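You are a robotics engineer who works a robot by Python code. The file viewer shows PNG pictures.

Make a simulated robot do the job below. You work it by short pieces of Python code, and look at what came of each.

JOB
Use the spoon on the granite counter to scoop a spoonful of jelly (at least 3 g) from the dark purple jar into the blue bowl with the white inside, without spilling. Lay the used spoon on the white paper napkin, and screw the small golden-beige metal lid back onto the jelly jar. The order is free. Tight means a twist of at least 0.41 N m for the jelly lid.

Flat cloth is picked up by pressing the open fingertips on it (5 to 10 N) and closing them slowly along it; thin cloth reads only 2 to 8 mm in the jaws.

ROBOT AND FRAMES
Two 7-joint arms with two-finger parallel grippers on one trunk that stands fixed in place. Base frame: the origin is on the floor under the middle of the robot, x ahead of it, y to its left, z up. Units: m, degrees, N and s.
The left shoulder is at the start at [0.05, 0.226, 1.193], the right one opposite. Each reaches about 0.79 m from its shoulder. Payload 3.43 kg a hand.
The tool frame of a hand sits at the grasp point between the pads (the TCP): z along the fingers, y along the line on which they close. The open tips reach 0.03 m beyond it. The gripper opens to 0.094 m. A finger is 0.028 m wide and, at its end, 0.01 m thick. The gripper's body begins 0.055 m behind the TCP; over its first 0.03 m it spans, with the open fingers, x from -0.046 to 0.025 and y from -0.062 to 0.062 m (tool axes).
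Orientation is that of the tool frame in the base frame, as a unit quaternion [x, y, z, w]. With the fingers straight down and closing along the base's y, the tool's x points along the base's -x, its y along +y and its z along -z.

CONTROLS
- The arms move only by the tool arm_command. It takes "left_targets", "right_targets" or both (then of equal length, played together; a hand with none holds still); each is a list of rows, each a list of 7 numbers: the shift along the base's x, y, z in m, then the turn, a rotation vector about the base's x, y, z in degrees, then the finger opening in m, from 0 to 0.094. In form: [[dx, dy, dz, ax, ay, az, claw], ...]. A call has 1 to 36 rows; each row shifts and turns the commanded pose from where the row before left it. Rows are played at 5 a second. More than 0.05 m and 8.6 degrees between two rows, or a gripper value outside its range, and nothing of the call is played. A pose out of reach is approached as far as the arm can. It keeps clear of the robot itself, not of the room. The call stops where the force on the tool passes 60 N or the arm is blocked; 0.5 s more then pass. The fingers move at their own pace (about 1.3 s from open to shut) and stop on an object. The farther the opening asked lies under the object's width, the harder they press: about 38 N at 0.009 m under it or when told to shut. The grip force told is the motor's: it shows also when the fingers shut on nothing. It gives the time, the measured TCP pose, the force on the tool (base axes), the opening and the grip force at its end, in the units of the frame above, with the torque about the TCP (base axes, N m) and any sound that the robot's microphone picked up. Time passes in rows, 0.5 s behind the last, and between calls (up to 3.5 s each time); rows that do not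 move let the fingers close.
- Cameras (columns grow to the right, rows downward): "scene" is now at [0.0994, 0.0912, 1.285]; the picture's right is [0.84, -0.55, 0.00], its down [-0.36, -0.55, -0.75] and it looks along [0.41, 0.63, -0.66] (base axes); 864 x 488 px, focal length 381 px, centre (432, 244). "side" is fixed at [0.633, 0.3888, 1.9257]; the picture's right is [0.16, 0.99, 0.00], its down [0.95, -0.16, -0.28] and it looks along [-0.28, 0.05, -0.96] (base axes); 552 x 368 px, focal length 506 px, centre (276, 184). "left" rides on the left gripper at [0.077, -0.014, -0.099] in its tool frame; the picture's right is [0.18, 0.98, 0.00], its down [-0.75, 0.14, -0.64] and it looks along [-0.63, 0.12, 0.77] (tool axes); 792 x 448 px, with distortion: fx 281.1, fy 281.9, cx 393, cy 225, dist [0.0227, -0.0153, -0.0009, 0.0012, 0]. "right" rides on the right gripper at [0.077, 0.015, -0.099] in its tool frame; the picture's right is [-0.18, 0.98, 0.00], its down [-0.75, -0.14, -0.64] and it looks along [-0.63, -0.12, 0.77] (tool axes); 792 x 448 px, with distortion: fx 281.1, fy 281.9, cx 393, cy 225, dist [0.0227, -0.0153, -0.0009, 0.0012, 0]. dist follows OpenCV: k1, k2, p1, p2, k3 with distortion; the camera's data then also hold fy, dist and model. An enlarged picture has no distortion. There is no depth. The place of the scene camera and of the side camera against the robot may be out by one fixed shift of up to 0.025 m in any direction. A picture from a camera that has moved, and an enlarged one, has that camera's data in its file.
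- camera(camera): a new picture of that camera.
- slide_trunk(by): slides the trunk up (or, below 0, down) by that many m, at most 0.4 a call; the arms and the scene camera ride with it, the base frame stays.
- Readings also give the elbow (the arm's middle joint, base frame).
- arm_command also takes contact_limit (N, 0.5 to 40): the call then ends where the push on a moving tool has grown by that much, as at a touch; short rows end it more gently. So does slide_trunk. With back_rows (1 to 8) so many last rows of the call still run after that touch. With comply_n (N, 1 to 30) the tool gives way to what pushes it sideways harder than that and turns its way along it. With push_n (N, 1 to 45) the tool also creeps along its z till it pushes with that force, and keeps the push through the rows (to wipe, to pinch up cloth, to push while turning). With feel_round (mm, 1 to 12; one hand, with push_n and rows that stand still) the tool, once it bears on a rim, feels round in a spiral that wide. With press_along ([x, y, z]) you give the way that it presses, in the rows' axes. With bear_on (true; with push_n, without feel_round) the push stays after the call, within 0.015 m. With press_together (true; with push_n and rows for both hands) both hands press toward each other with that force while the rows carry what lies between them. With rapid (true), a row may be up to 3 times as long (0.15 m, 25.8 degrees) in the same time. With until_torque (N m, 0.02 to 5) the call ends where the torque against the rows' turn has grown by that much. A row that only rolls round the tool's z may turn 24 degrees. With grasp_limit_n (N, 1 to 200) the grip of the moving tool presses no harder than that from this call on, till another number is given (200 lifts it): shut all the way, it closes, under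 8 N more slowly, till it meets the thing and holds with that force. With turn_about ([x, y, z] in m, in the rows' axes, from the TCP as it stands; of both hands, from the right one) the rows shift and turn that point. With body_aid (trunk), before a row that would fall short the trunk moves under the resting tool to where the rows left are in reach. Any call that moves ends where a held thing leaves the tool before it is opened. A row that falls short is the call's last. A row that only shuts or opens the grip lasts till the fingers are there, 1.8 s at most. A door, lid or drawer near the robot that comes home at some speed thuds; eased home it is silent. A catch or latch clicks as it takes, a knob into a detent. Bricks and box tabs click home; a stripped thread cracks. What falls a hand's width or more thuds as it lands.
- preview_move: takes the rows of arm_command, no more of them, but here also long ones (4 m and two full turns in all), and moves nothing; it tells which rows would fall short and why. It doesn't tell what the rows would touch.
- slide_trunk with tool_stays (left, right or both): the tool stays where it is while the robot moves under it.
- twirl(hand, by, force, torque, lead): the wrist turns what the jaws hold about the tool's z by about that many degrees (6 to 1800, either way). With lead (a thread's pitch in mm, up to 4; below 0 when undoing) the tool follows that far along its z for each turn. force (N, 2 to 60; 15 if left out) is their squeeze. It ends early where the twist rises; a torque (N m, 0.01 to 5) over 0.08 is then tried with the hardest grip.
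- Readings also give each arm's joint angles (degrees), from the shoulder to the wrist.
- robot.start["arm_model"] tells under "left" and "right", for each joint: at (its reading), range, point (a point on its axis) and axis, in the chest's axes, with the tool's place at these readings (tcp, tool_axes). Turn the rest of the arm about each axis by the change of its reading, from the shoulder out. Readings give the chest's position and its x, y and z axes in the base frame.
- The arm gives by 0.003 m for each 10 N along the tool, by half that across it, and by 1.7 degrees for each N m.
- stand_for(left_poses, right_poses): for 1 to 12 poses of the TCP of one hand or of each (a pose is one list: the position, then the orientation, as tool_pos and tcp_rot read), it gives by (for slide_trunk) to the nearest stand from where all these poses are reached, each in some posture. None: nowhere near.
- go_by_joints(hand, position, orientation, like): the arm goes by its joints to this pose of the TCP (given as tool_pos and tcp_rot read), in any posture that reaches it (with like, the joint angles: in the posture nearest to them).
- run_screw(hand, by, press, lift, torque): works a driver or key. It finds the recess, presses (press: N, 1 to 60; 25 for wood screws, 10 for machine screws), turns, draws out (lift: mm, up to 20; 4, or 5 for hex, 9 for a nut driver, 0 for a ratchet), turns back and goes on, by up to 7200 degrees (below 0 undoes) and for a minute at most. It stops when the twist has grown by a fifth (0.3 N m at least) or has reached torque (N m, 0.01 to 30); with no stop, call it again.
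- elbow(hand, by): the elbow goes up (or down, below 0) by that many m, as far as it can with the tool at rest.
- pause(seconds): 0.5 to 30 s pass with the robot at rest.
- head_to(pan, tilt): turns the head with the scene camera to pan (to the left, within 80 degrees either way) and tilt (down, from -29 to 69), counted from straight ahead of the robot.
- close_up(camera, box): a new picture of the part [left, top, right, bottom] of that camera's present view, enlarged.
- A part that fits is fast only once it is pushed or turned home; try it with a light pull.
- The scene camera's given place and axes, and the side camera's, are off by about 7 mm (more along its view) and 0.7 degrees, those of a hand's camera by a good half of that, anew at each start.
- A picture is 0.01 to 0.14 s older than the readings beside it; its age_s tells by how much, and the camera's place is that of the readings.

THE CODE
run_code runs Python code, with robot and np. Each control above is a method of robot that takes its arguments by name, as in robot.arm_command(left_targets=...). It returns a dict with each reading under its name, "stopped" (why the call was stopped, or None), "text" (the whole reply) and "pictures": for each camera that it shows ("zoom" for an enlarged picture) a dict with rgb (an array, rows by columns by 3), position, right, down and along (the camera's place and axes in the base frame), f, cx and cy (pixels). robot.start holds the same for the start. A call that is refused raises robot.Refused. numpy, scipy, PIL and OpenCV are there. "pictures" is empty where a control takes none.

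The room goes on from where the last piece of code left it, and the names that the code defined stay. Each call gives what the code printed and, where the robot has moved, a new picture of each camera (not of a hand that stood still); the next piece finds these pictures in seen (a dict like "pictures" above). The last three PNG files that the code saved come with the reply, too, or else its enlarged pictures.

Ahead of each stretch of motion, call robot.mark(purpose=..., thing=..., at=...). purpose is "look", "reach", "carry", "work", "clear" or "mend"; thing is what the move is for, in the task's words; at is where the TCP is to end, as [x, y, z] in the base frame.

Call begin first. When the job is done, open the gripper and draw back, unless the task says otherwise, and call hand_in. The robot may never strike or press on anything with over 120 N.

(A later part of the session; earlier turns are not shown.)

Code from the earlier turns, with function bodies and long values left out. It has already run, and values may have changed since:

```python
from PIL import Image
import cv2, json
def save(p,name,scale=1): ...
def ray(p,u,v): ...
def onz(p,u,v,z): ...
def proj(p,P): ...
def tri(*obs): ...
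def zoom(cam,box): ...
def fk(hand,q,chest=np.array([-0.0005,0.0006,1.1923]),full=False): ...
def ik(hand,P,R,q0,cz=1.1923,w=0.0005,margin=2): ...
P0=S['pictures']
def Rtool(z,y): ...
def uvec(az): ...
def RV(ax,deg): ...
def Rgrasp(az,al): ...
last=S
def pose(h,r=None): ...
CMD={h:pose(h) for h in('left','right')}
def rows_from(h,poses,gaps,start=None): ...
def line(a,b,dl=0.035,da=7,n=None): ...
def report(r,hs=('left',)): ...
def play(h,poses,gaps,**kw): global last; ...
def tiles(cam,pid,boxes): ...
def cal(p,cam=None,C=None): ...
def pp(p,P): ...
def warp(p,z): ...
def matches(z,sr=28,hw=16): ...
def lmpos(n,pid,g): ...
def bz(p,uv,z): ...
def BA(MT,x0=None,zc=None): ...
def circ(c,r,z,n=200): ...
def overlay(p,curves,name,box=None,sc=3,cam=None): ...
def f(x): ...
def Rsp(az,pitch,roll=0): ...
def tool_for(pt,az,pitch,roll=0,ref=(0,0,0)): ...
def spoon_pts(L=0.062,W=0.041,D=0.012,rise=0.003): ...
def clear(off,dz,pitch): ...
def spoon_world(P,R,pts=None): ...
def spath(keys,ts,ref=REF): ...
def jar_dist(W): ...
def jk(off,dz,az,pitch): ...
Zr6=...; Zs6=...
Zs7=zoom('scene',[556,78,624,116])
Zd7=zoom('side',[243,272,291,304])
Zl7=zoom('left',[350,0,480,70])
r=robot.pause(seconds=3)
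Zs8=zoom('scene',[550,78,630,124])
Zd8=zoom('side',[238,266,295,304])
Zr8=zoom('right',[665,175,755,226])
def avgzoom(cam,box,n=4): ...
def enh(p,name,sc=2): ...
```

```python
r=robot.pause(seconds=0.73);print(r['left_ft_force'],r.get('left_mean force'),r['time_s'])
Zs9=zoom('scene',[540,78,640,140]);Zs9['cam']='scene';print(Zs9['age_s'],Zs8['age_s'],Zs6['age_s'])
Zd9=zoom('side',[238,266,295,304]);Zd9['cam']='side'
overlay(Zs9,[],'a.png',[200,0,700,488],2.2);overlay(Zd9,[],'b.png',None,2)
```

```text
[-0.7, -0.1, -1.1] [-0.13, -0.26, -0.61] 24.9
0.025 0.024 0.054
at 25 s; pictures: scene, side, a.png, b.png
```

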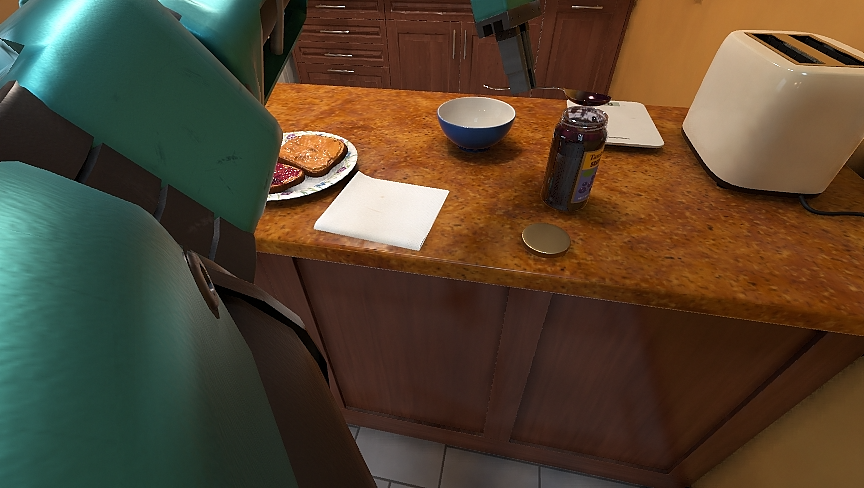

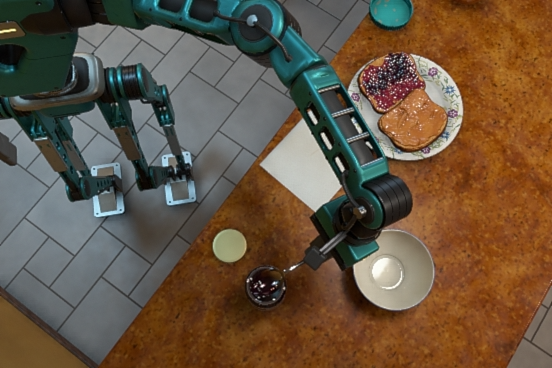

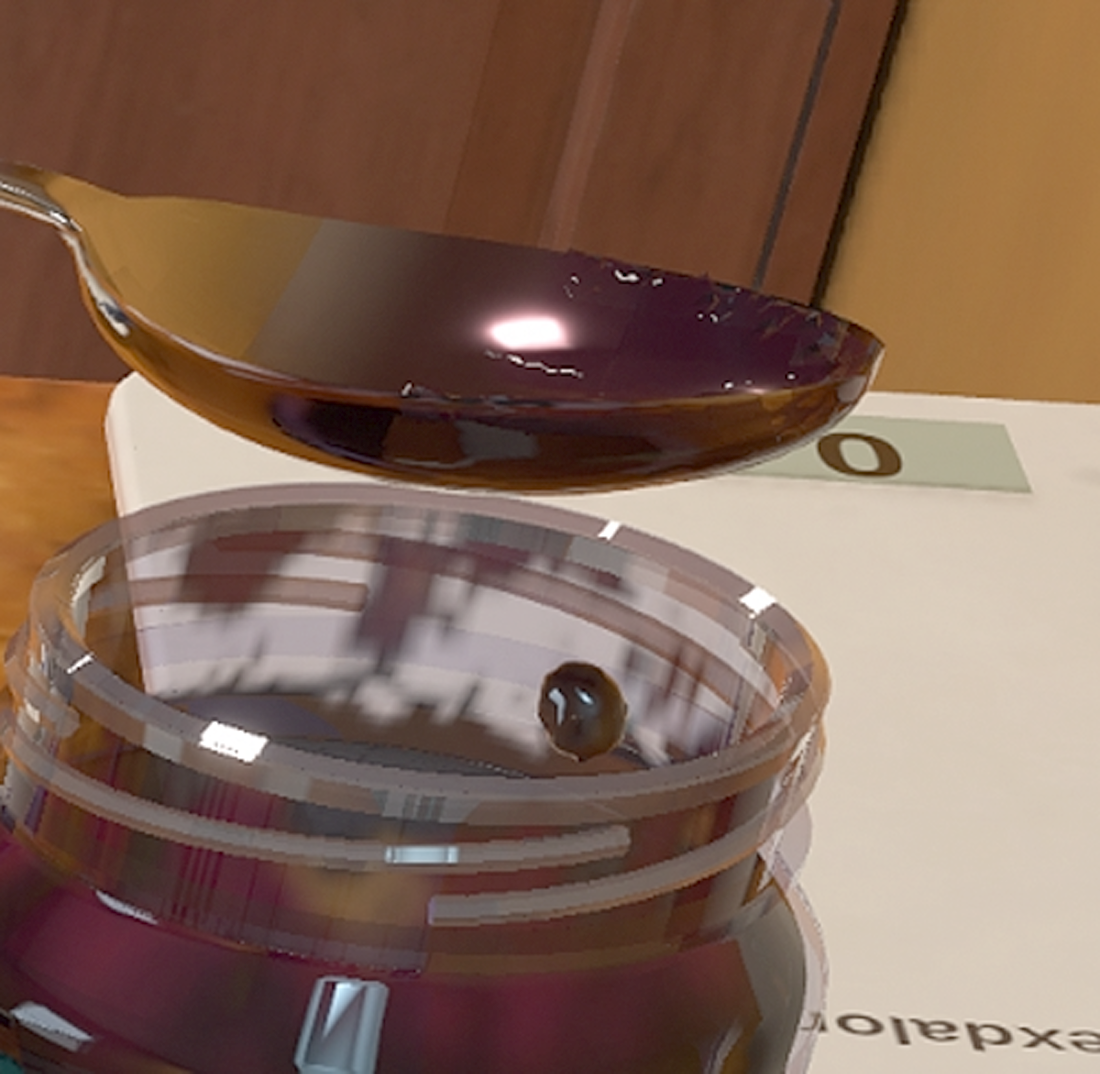

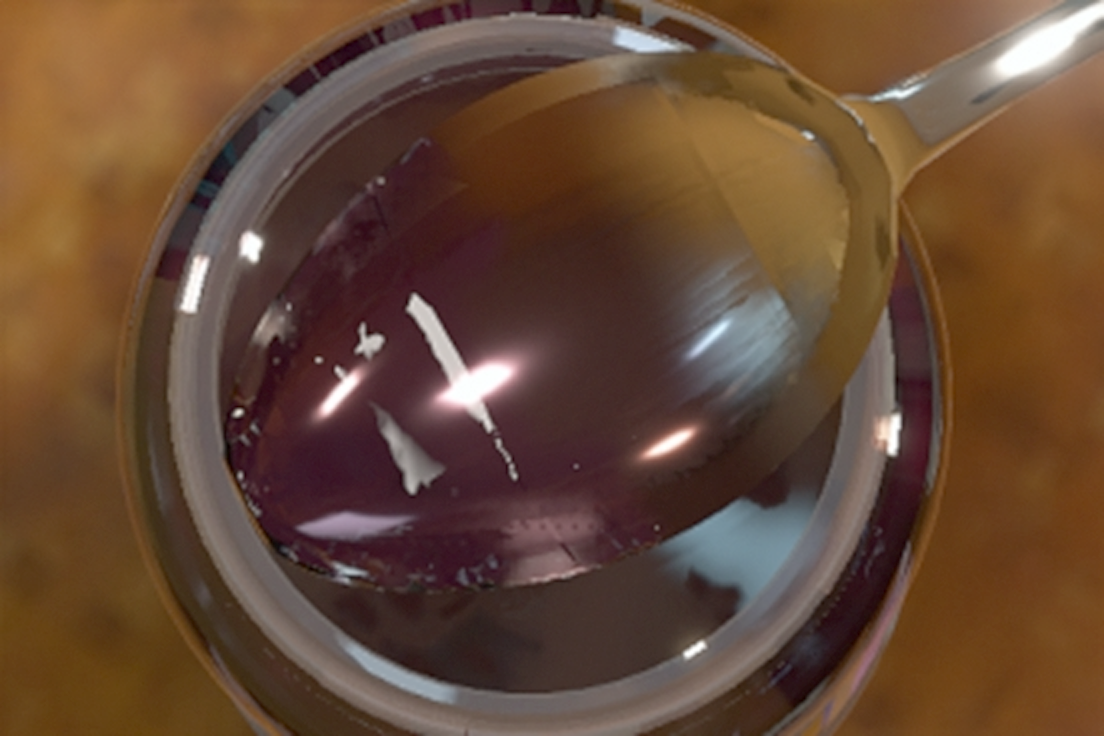

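```python
Zsb=zoom('scene',[425,88,530,156]);Zsb['cam']='scene'
Zdb=zoom('side',[345,224,443,316]);Zdb['cam']='side'
BC=onz(cal(P0['side'],'side'),394,270,0.979)[:2];print(BC)
cs=[circ(BC,0.075,0.979,90),circ(BC,0.031,0.924,40)]
overlay(Zsb,cs,'a.png',None,1.3);overlay(Zdb,cs,'b.png',None,2)
k0=jk(5,26,110,-2)
keys=[k0,[0.556,0.47,1.083,128,-2,0],[0.562,0.57,1.05,152,-2,0],[BC[0]-.005,BC[1],1.012,166,-2,0],[BC[0]-.005,BC[1],1.0,160,17,-22],[BC[0],BC[1],0.99,150,46,-58],[BC[0],BC[1],0.985,140,75,-90]]
ps=spath(keys,[0,5,11,16,21,28,35])
q=last['left_joint angles']
for p in ps[::3]:
    q,e,ea=ik('left',*p,q);print(p[0],q.round(),round(e,4),fk('left',q,full=True)[2][3])
print(robot.preview_move(left_targets=rows_from('left',ps,0.0))['text'])
```

```text
[0.5637 0.6392]
[0.5155 0.5117 1.1007] [-59. 124.  45.  45. -43.  87. -85.] 0.0 [0.2129 0.4701 1.2728]
[0.4987 0.5404 1.1008] [-55. 119.  43.  49. -47.  84. -76.] 0.0 [0.1869 0.4859 1.272 ]
[0.4841 0.5728 1.0951] [-51. 114.  40.  51. -50.  81. -67.] 0.0 [0.1661 0.4974 1.2669]
[0.4746 0.6076 1.0747] [-51. 112.  38.  50. -51.  76. -59.] 0.0 [0.1553 0.5042 1.2572]
[0.4654 0.6414 1.0516] [-54. 110.  37.  47. -51.  71. -53.] 0.0 [0.1518 0.5076 1.2474]
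[0.4597 0.664  1.0298] [-58. 110.  37.  44. -49.  68. -51.] 0.0 [0.1546 0.5081 1.2387]
[0.464  0.6639 1.0378] [-51. 113.  30.  52. -63.  65. -45.] 0.0 [0.1584 0.503  1.2571]
[0.4737 0.6622 1.0524] [-46. 118.  22.  61. -81.  62. -39.] 0.0 [0.169  0.4914 1.2822]
[0.4871 0.659  1.0626] [-44. 122.  15.  70. -98.  58. -35.] 0.0 [0.1783 0.4802 1.2998]
[0.5008 0.6546 1.0709] [ -42.  125.    9.   79. -117.   54.  -33.] 0.0 [0.1819 0.4737 1.3102]
[0.5131 0.6491 1.0772] [ -40.  125.    4.   85. -136.   50.  -33.] 0.0 [0.1773 0.4743 1.314 ]
[0.5257 0.6422 1.0818] [ -37.  123.   -1.   88. -154.   43.  -37.] 0.0 [0.1662 0.4799 1.3134]
every row is in reach
at 25 s; pictures: scene, side, a.png, b.png
```

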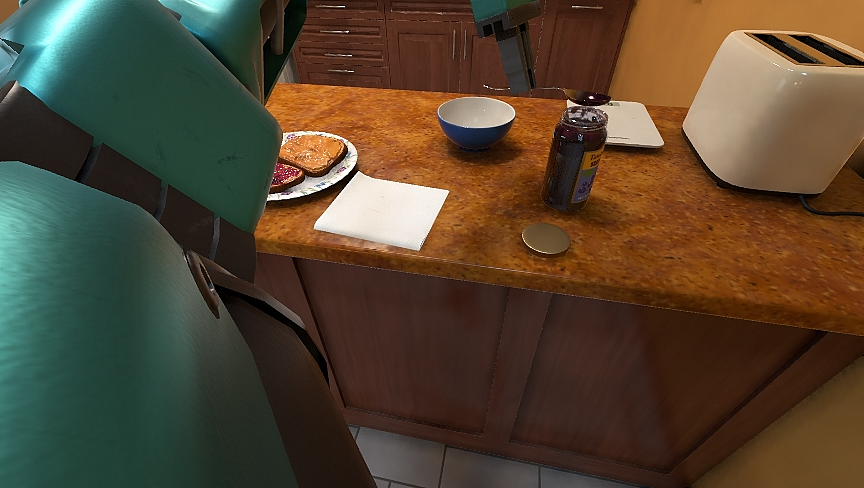

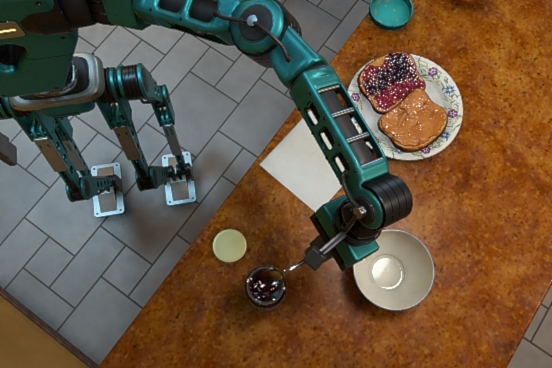

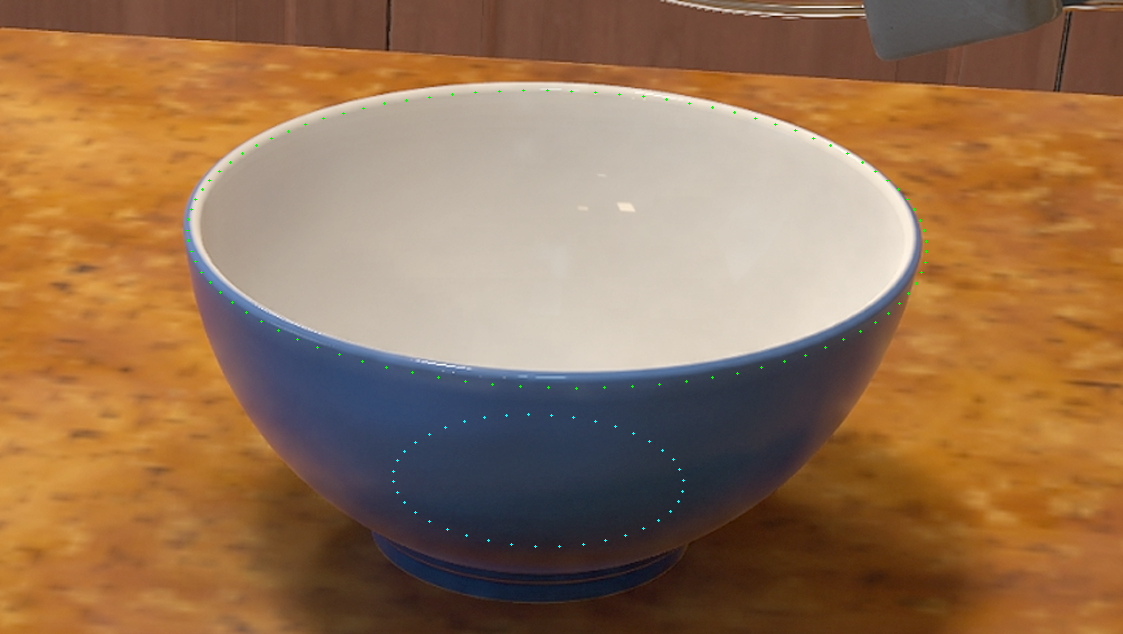

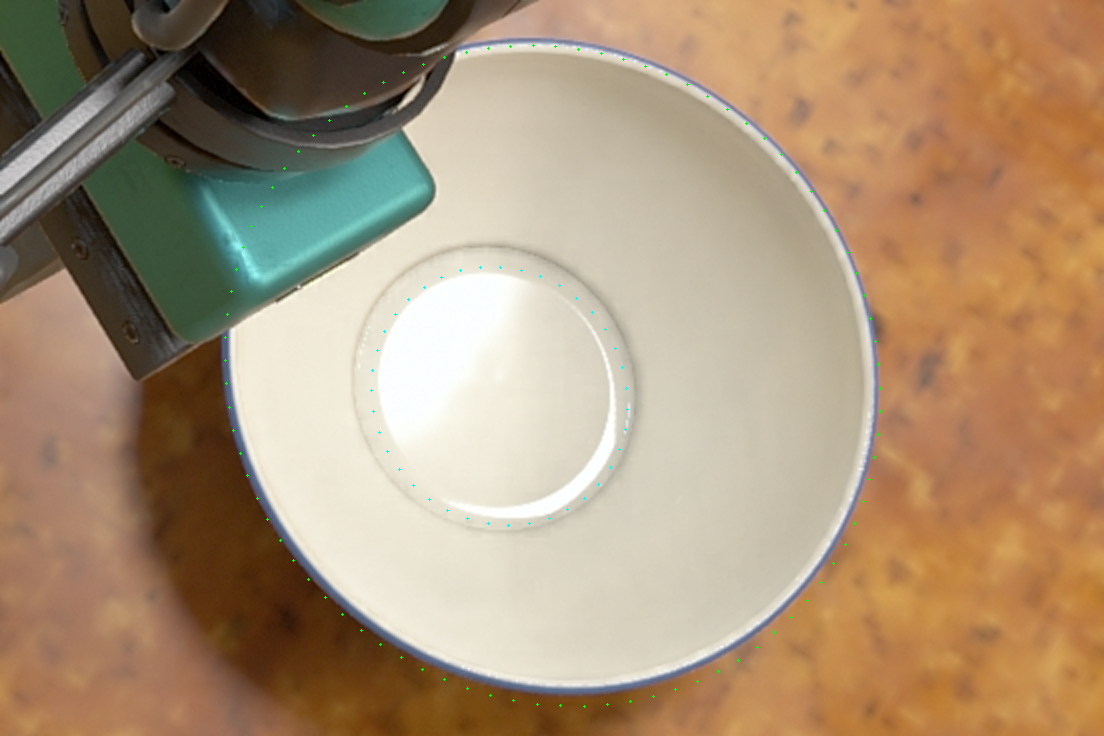

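```python
BC=np.array([0.561,0.638])
keys=[k0,[0.556,0.47,1.083,128,-2,0],[0.56,0.57,1.05,152,-2,0],[BC[0]-.005,BC[1],1.015,166,-2,0]]
ps=spath(keys,[0,6,12,18])
robot.mark(purpose='carry',thing='spoonful of jelly',at=ps[-1][0].tolist())
r=play('left',ps,0.0)
Zs10=zoom('scene',[430,60,620,160]);Zs10['cam']='scene'
Zd10=zoom('side',[365,248,430,292]);Zd10['cam']='side'
Zs10b=zoom('scene',[445,75,515,115]);Zs10b['cam']='scene'
```

```text
t 28.8 stopped None chest [-0.0001, 0.0005, 1.1922]
left [0.4559 0.662  1.032 ] err mm [-1.1104 -0.8022 -0.8218] deg [0.3812 0.1401 0.0913] 
 F [0.2, -0.5, -0.8] T [0.03, 0.02, 0.0] gap 0.009 38.1 q [-52.7, 110.4, 28.2, 46.1, -45.6, 65.8, -51.4] elb [0.1505, 0.5096, 1.2461]
left joints allow a turn about the tool's z of : [120.0, -240.0]
at 29 s; pictures: scene, left, side, 102_zoom.png, 103_zoom.png, 104_zoom.png
```

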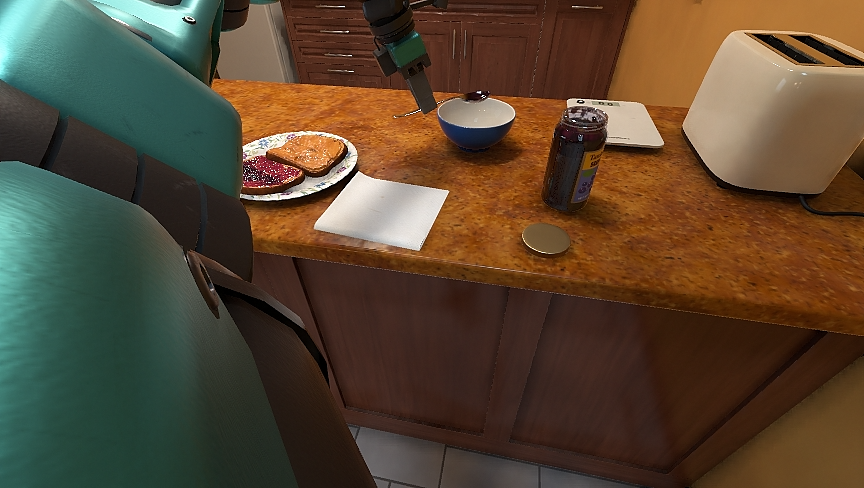

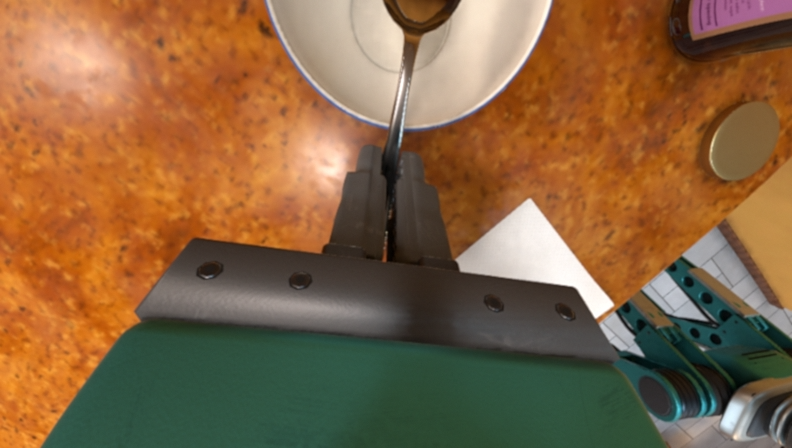

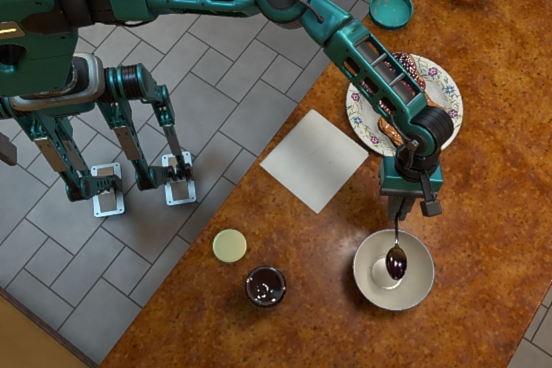

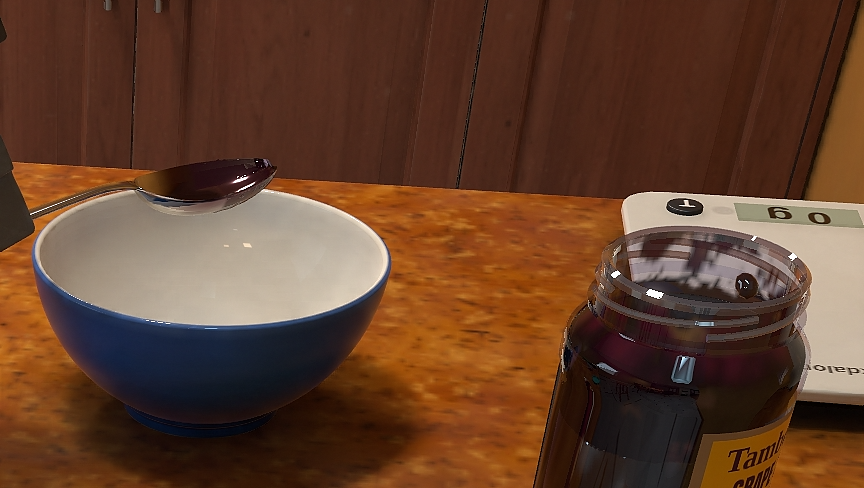

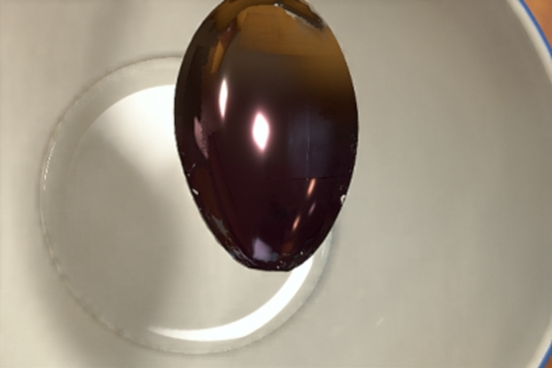

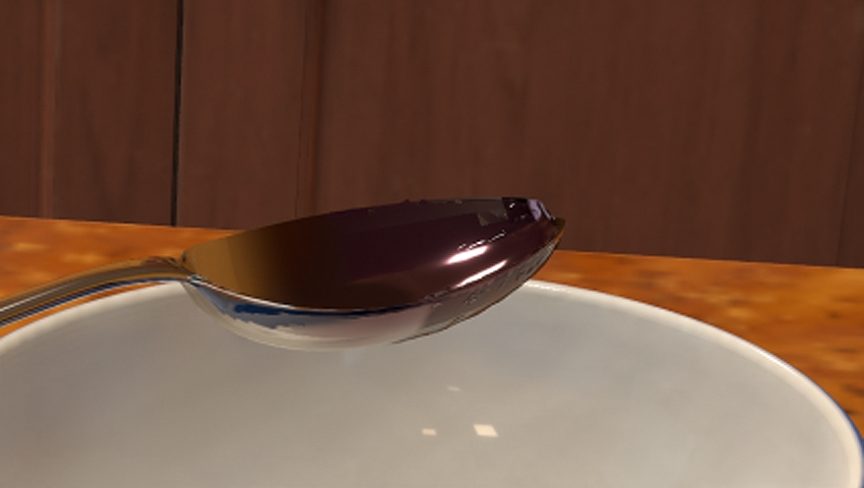

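```python
keys=[[BC[0]-.005,BC[1],1.015,166,-2,0],[BC[0]-.005,BC[1],1.0,160,17,-22],[BC[0],BC[1],0.988,150,46,-58],[BC[0],BC[1],0.98,140,75,-90]]
ps=spath(keys,[0,5,12,19])
robot.mark(purpose='work',thing='jelly into the blue bowl',at=ps[-1][0].tolist())
r=play('left',ps,0.0);KCUR=keys[-1]
Zs11=zoom('scene',[430,75,530,140]);Zs11['cam']='scene'
Zd11=zoom('side',[350,235,440,305]);Zd11['cam']='side'
Zr11=zoom('right',[720,100,792,190]);Zr11['cam']='right'
```

```text
t 33.0 stopped None chest [-0.0001, 0.0005, 1.1919]
left [0.5277 0.639  1.0774] err mm [ 0.4482  0.5816 -0.5418] deg [-0.1452  0.0272 -0.2229] 
 F [-0.4, 0.5, 0.2] T [-0.03, 0.01, 0.01] gap 0.009 38.3 q [-37.4, 130.2, -10.0, 88.7, -162.3, 37.4, -25.7] elb [0.1833, 0.4618, 1.3325]
left joints allow a turn about the tool's z of : [160.0, -240.0]
at 33 s; pictures: scene, left, side, 107_zoom.png, 108_zoom.png, 109_zoom.png
```

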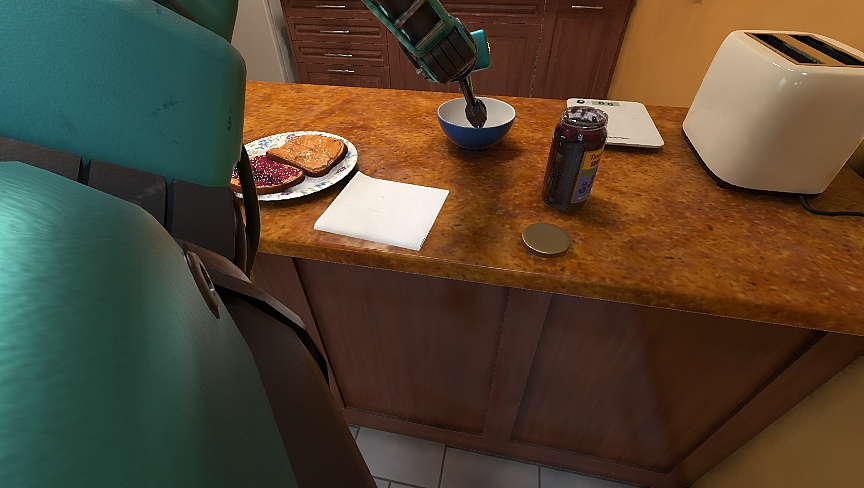

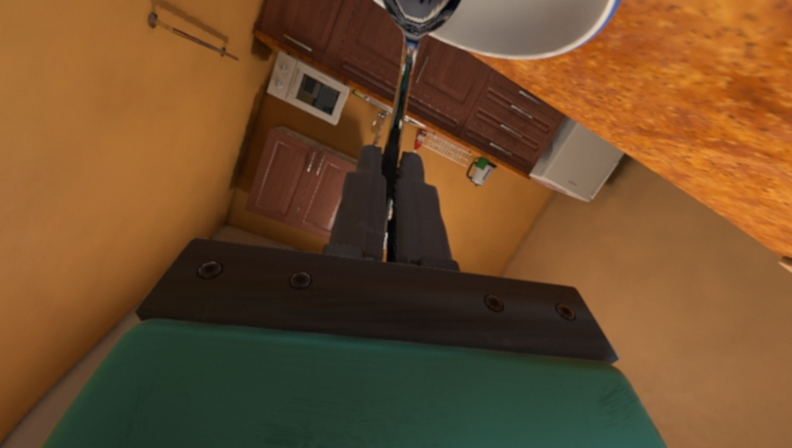

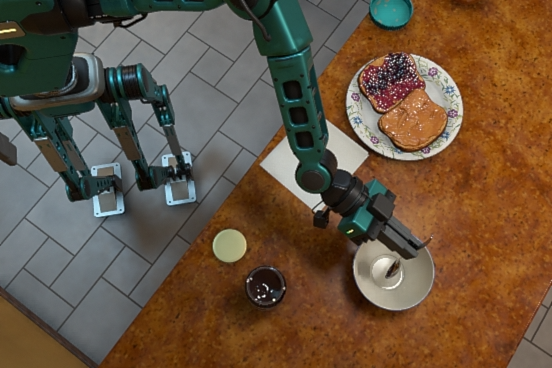

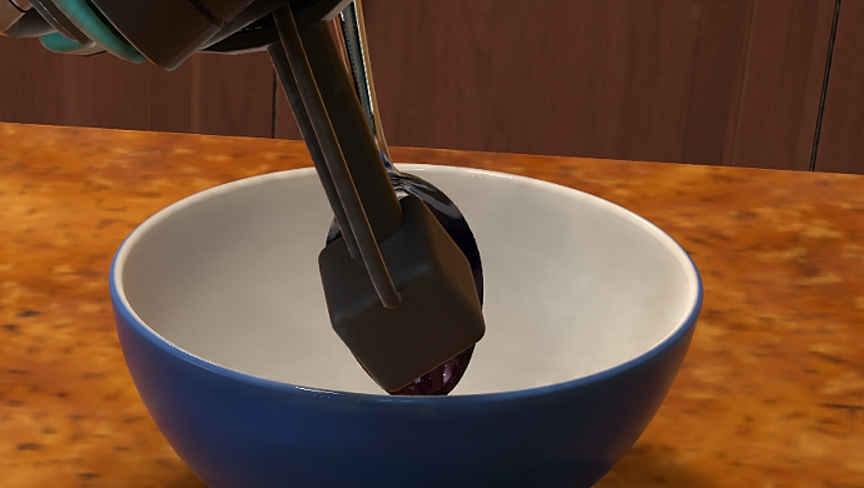

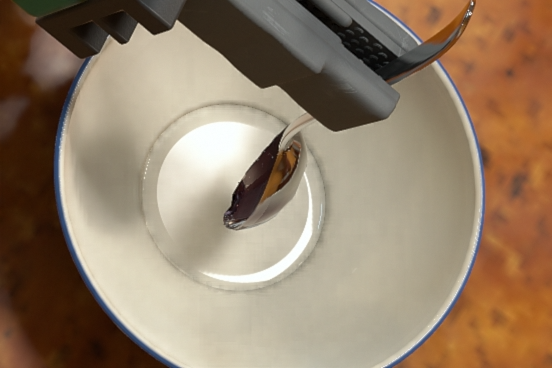

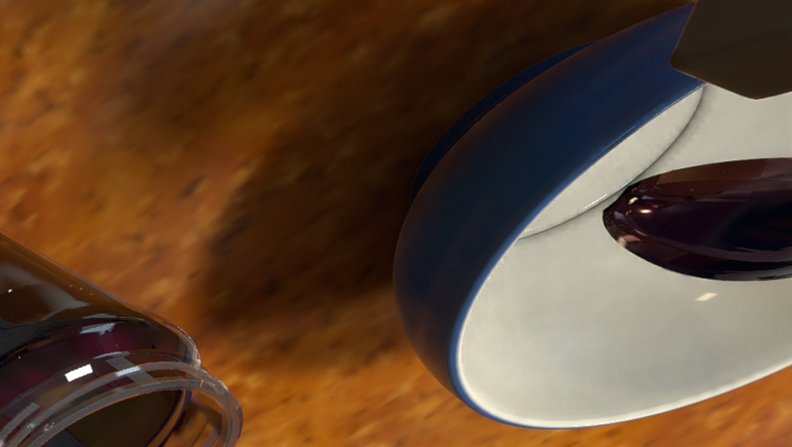

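```python
Zd11b=zoom('side',[370,253,415,285]);Zd11b['cam']='side'
r=robot.pause(seconds=4);print(r['left_ft_force'],r.get('left_mean force'),r['time_s'])
Zd12=zoom('side',[370,253,415,285]);Zd12['cam']='side'
Zr12=zoom('right',[760,115,792,165]);Zr12['cam']='right'
overlay(Zd11b,[],'a.png',None,2);overlay(Zd12,[],'b.png',None,2);overlay(Zr12,[],'c.png',None,1.4)
```

```text
[-0.5, 0.7, 0.0] [0.0, 0.16, -0.38] 37.0
at 37 s; pictures: scene, side, a.png, b.png, c.png
```

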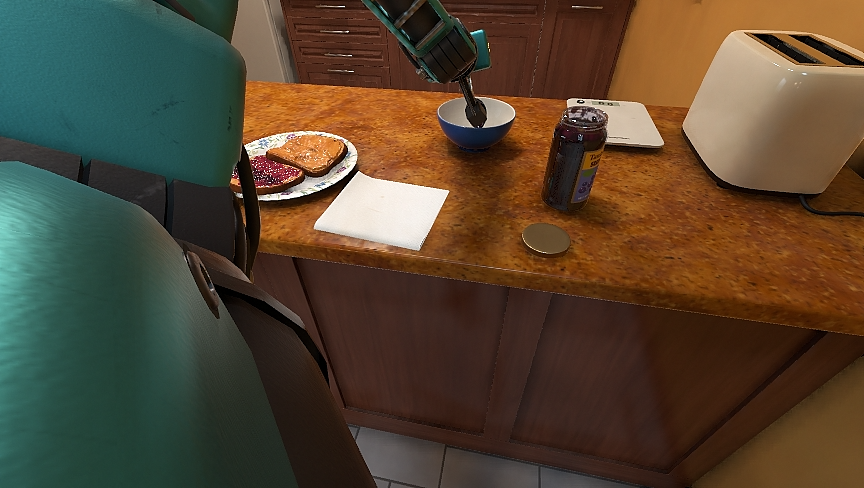

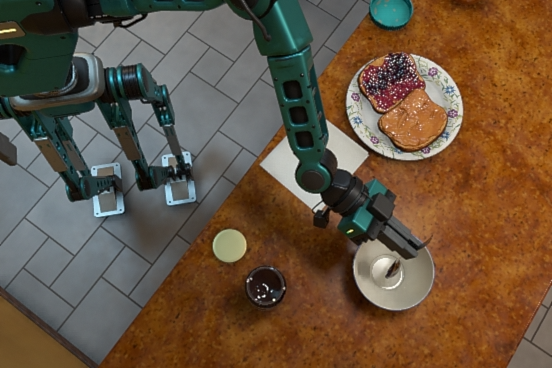

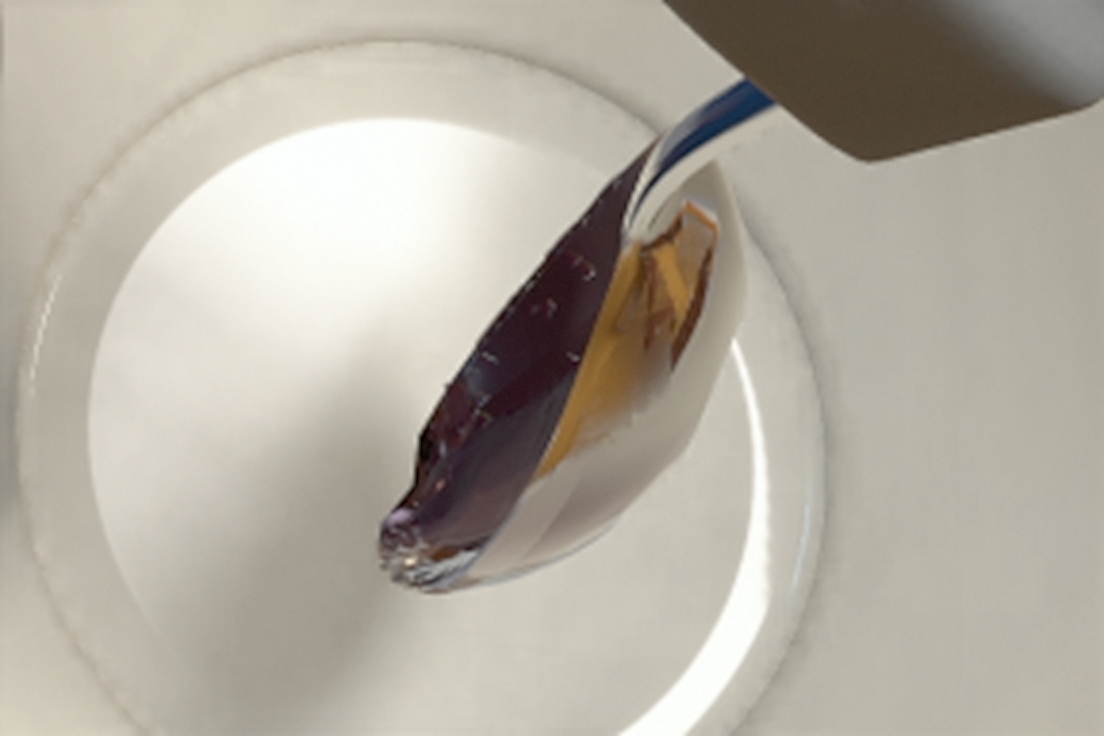

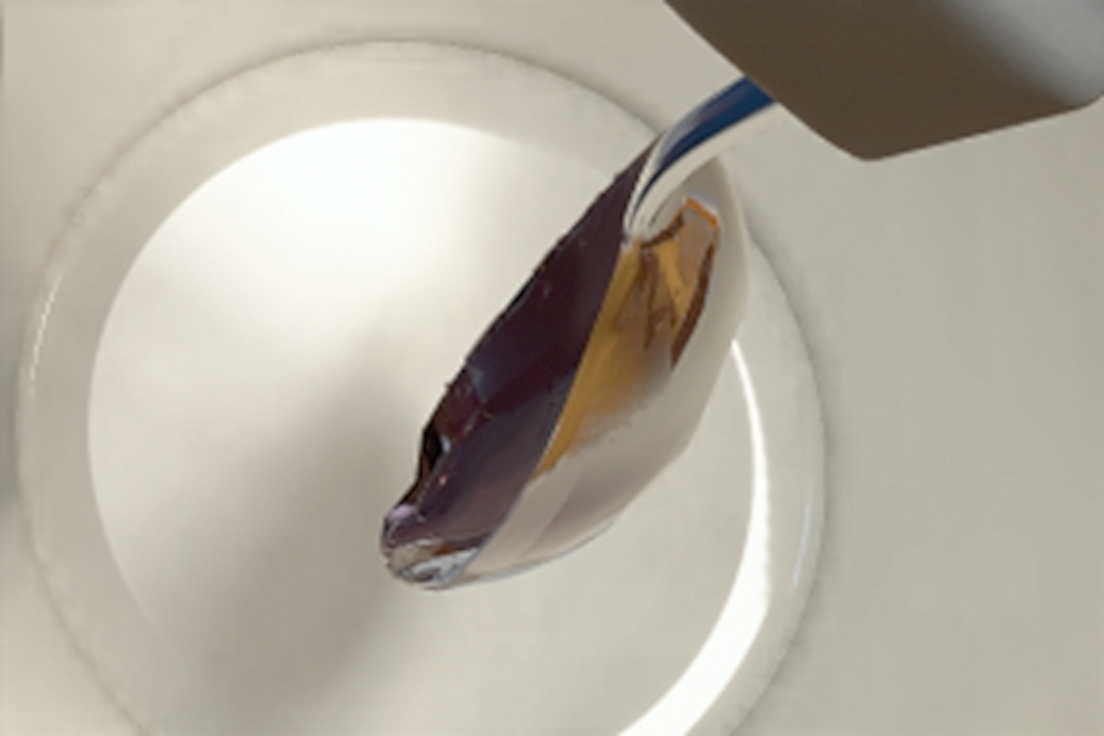

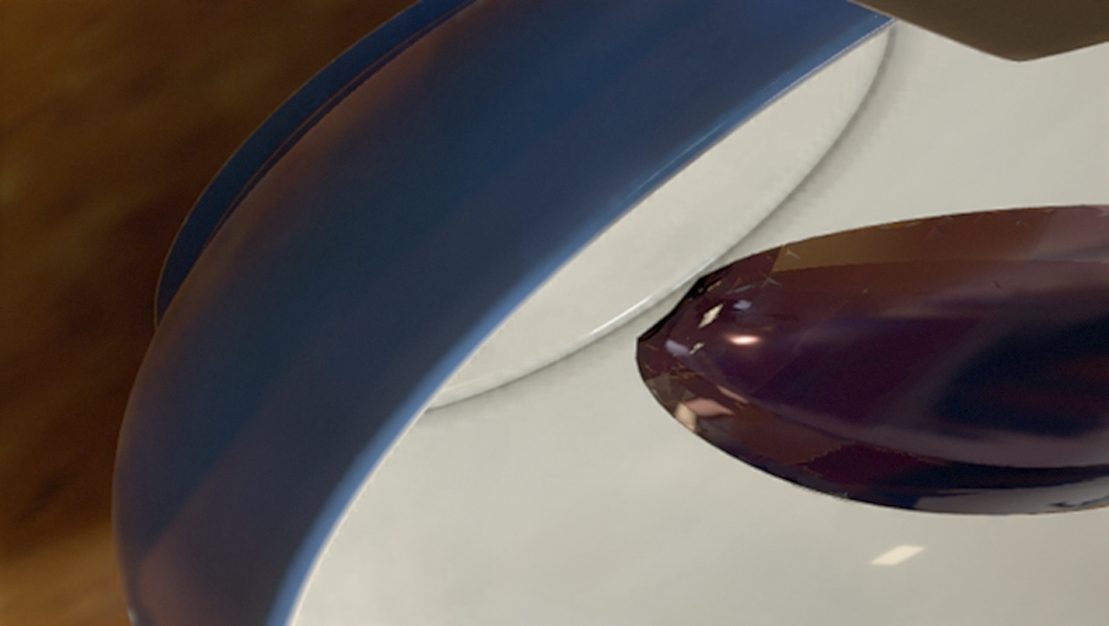

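```python
robot.mark(purpose='work',thing='shake the jelly into the blue bowl',at=CMD['left'][0].tolist())
P,R=CMD['left']
ps=[(P+[0,0,d],R) for d in (0.04,0.085,-0.005,0.085,-0.005,0,0)]
r=play('left',ps,0.0,rapid=True)
Zd13=zoom('side',[360,245,426,290]);Zd13['cam']='side'
Zr13=zoom('right',[760,115,792,165]);Zr13['cam']='right'
overlay(Zd13,[],'b.png',None,2);overlay(Zr13,[],'c.png',None,1.4)
```

```text
t 38.8 stopped None chest [-0.0003, 0.0004, 1.1922]
left [0.5266 0.6393 1.0753] err mm [-0.6518  0.8816 -2.6418] deg [-0.3379 -0.117  -0.0785] 
 F [-0.4, 0.0, 0.2] T [-0.01, 0.05, 0.02] gap 0.009 37.9 q [-36.3, 122.4, -3.0, 88.7, -161.3, 40.2, -37.1] elb [0.1609, 0.4842, 1.3133]
left joints allow a turn about the tool's z of : [150.0, -240.0]
at 39 s; pictures: scene, side, b.png, c.png
```

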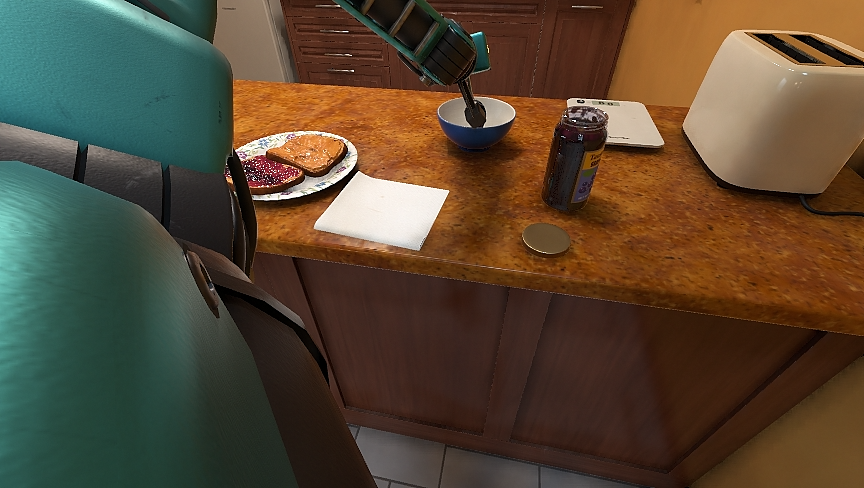

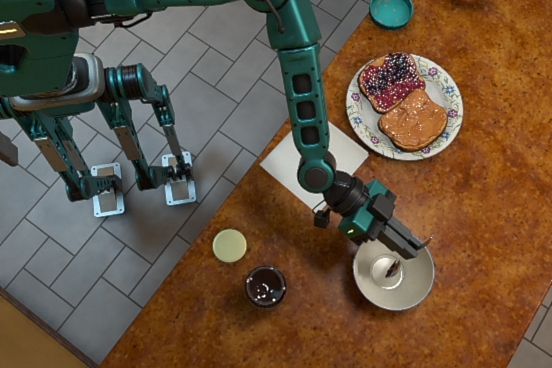

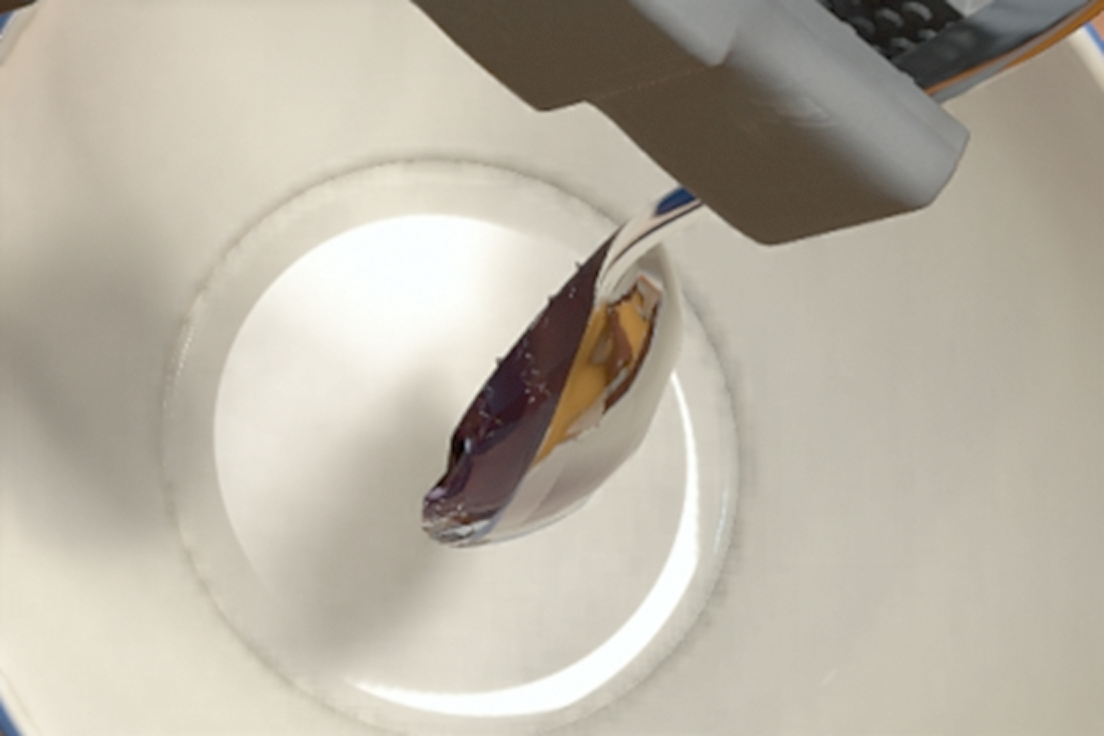

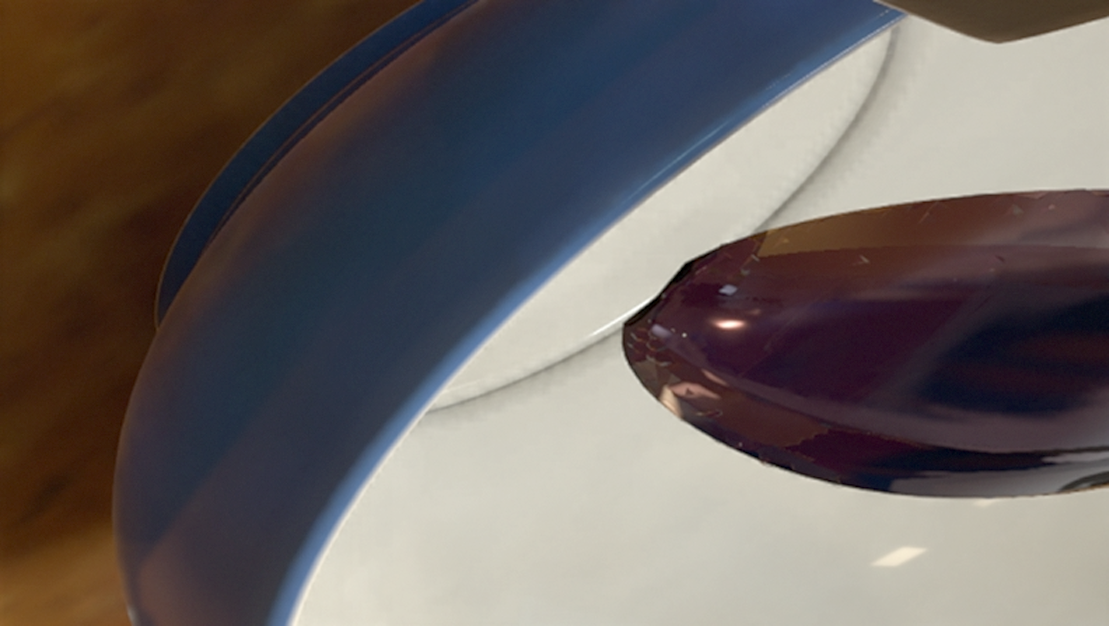

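```python
Zd14=zoom('side',[238,264,295,308]);Zd14['cam']='side'
overlay(Zd14,[np.array([[0.559,0.3876,1.0558]])],'a.png',None,2)
A=avgzoom('side',[378,256,411,282],3);overlay(A,[],'b.png',None,2.2)
B=avgzoom('left',[365,0,475,50],2);overlay(B,[],'c.png',None,1.3)
```

```text
at 39 s; pictures: a.png, b.png, c.png
```

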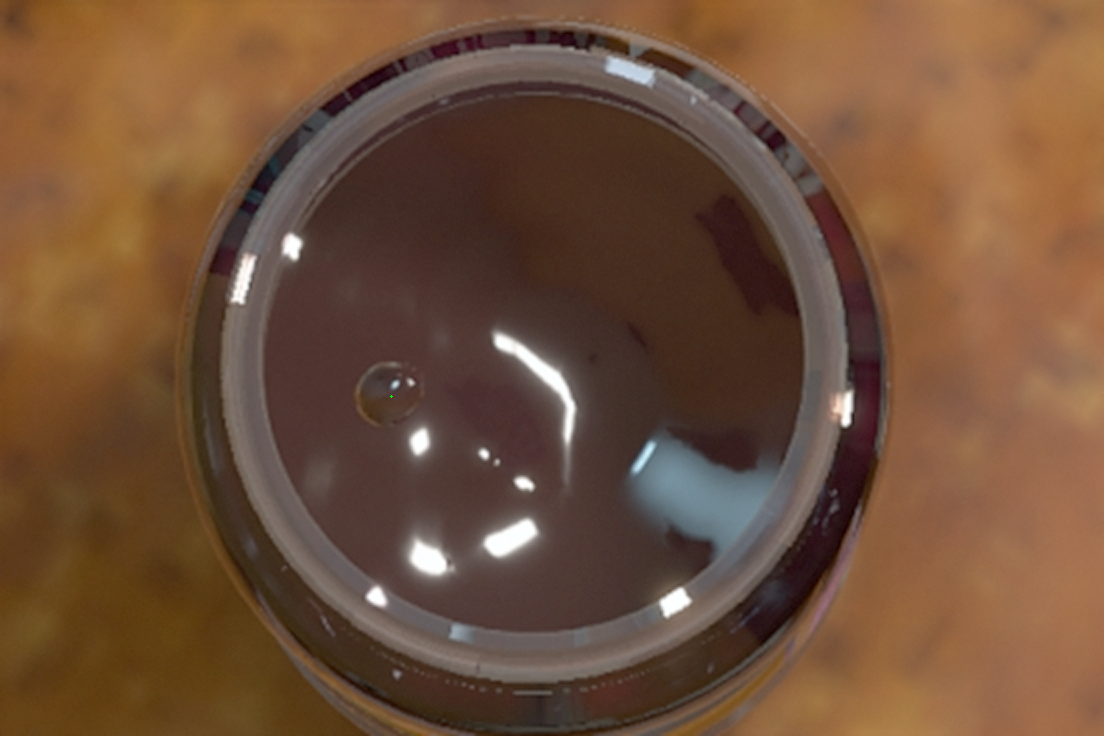

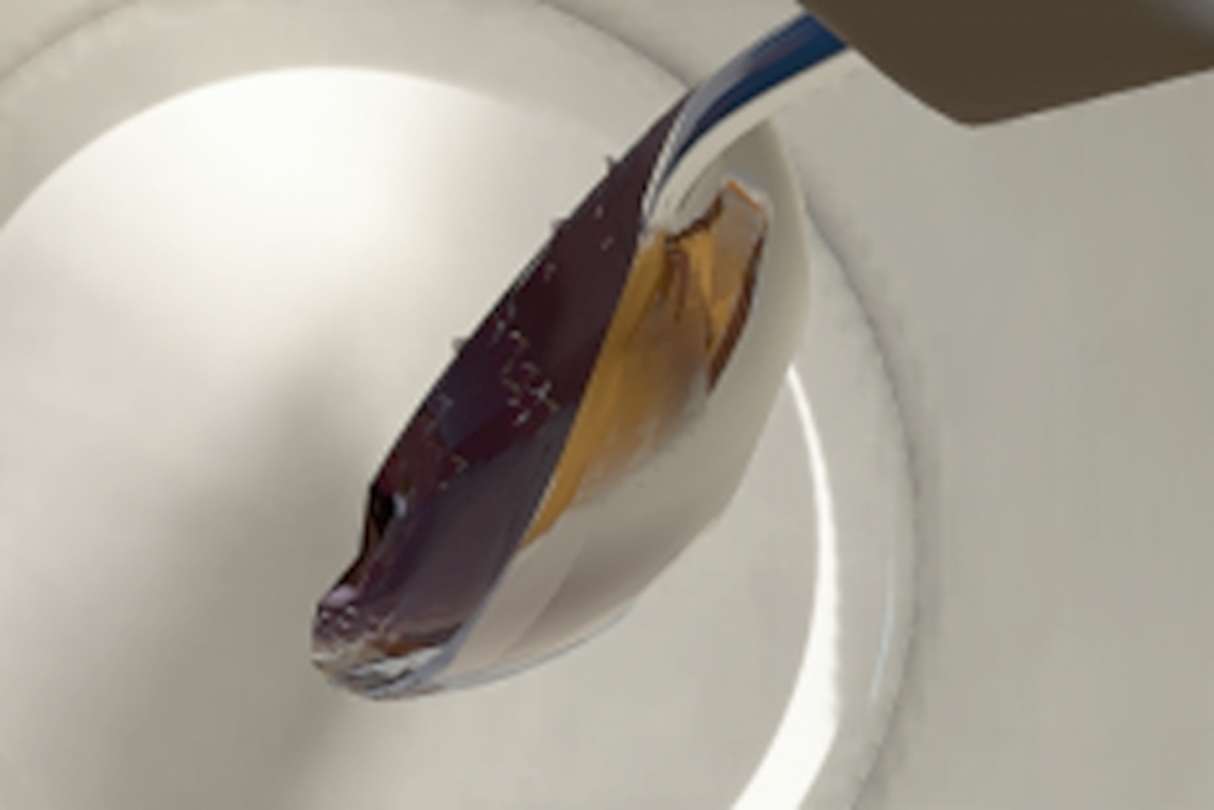

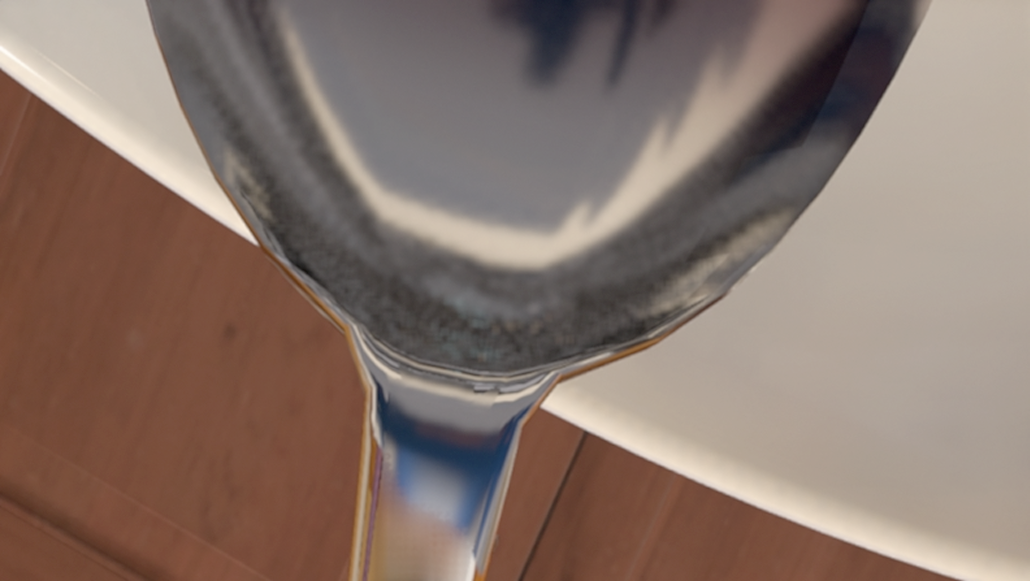

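```python
uu=uvec(50)
T0=tool_for([*(BC+0.012*uu[:2]),0.938],50,108)
T1_=tool_for([*(BC+0.012*uu[:2]),0.917],50,108)
ps=line(CMD['left'],T0,da=5)+line(T0,T1_,dl=0.0015)
pv=robot.preview_move(left_targets=rows_from('left',ps,0.0));print(pv['text'])
print('camera',T1_[0]+T1_[1]@[0.077,-0.014,-0.099])
if 'every row' in pv['text']:
    robot.mark(purpose='work',thing='wipe the jelly into the blue bowl',at=T1_[0].tolist())
    r=play('left',ps,0.0,contact_limit=2)
    if r['stopped']:CMD['left']=pose('left')
    print('tip',spoon_world(*pose('left'),np.zeros((1,3))))
    Zd15=zoom('side',[360,245,426,290]);Zd15['cam']='side'
    Zr15=zoom('right',[750,110,792,160]);Zr15['cam']='right'
    overlay(Zd15,[],'b.png',None,2);overlay(Zr15,[],'c.png',None,1.4)
```

```text
left hand would fall short: row 2, 3 (row 2: joint 5 at its end (1 is at the shoulder); short by 0.007 m and 4.0 degrees; another posture of the arm reaches the last pose; with body_aid the robot looks for a place from which the rows are in reach)
camera [0.4751 0.5131 0.9629]
at 39 s; pictures: scene, side
```

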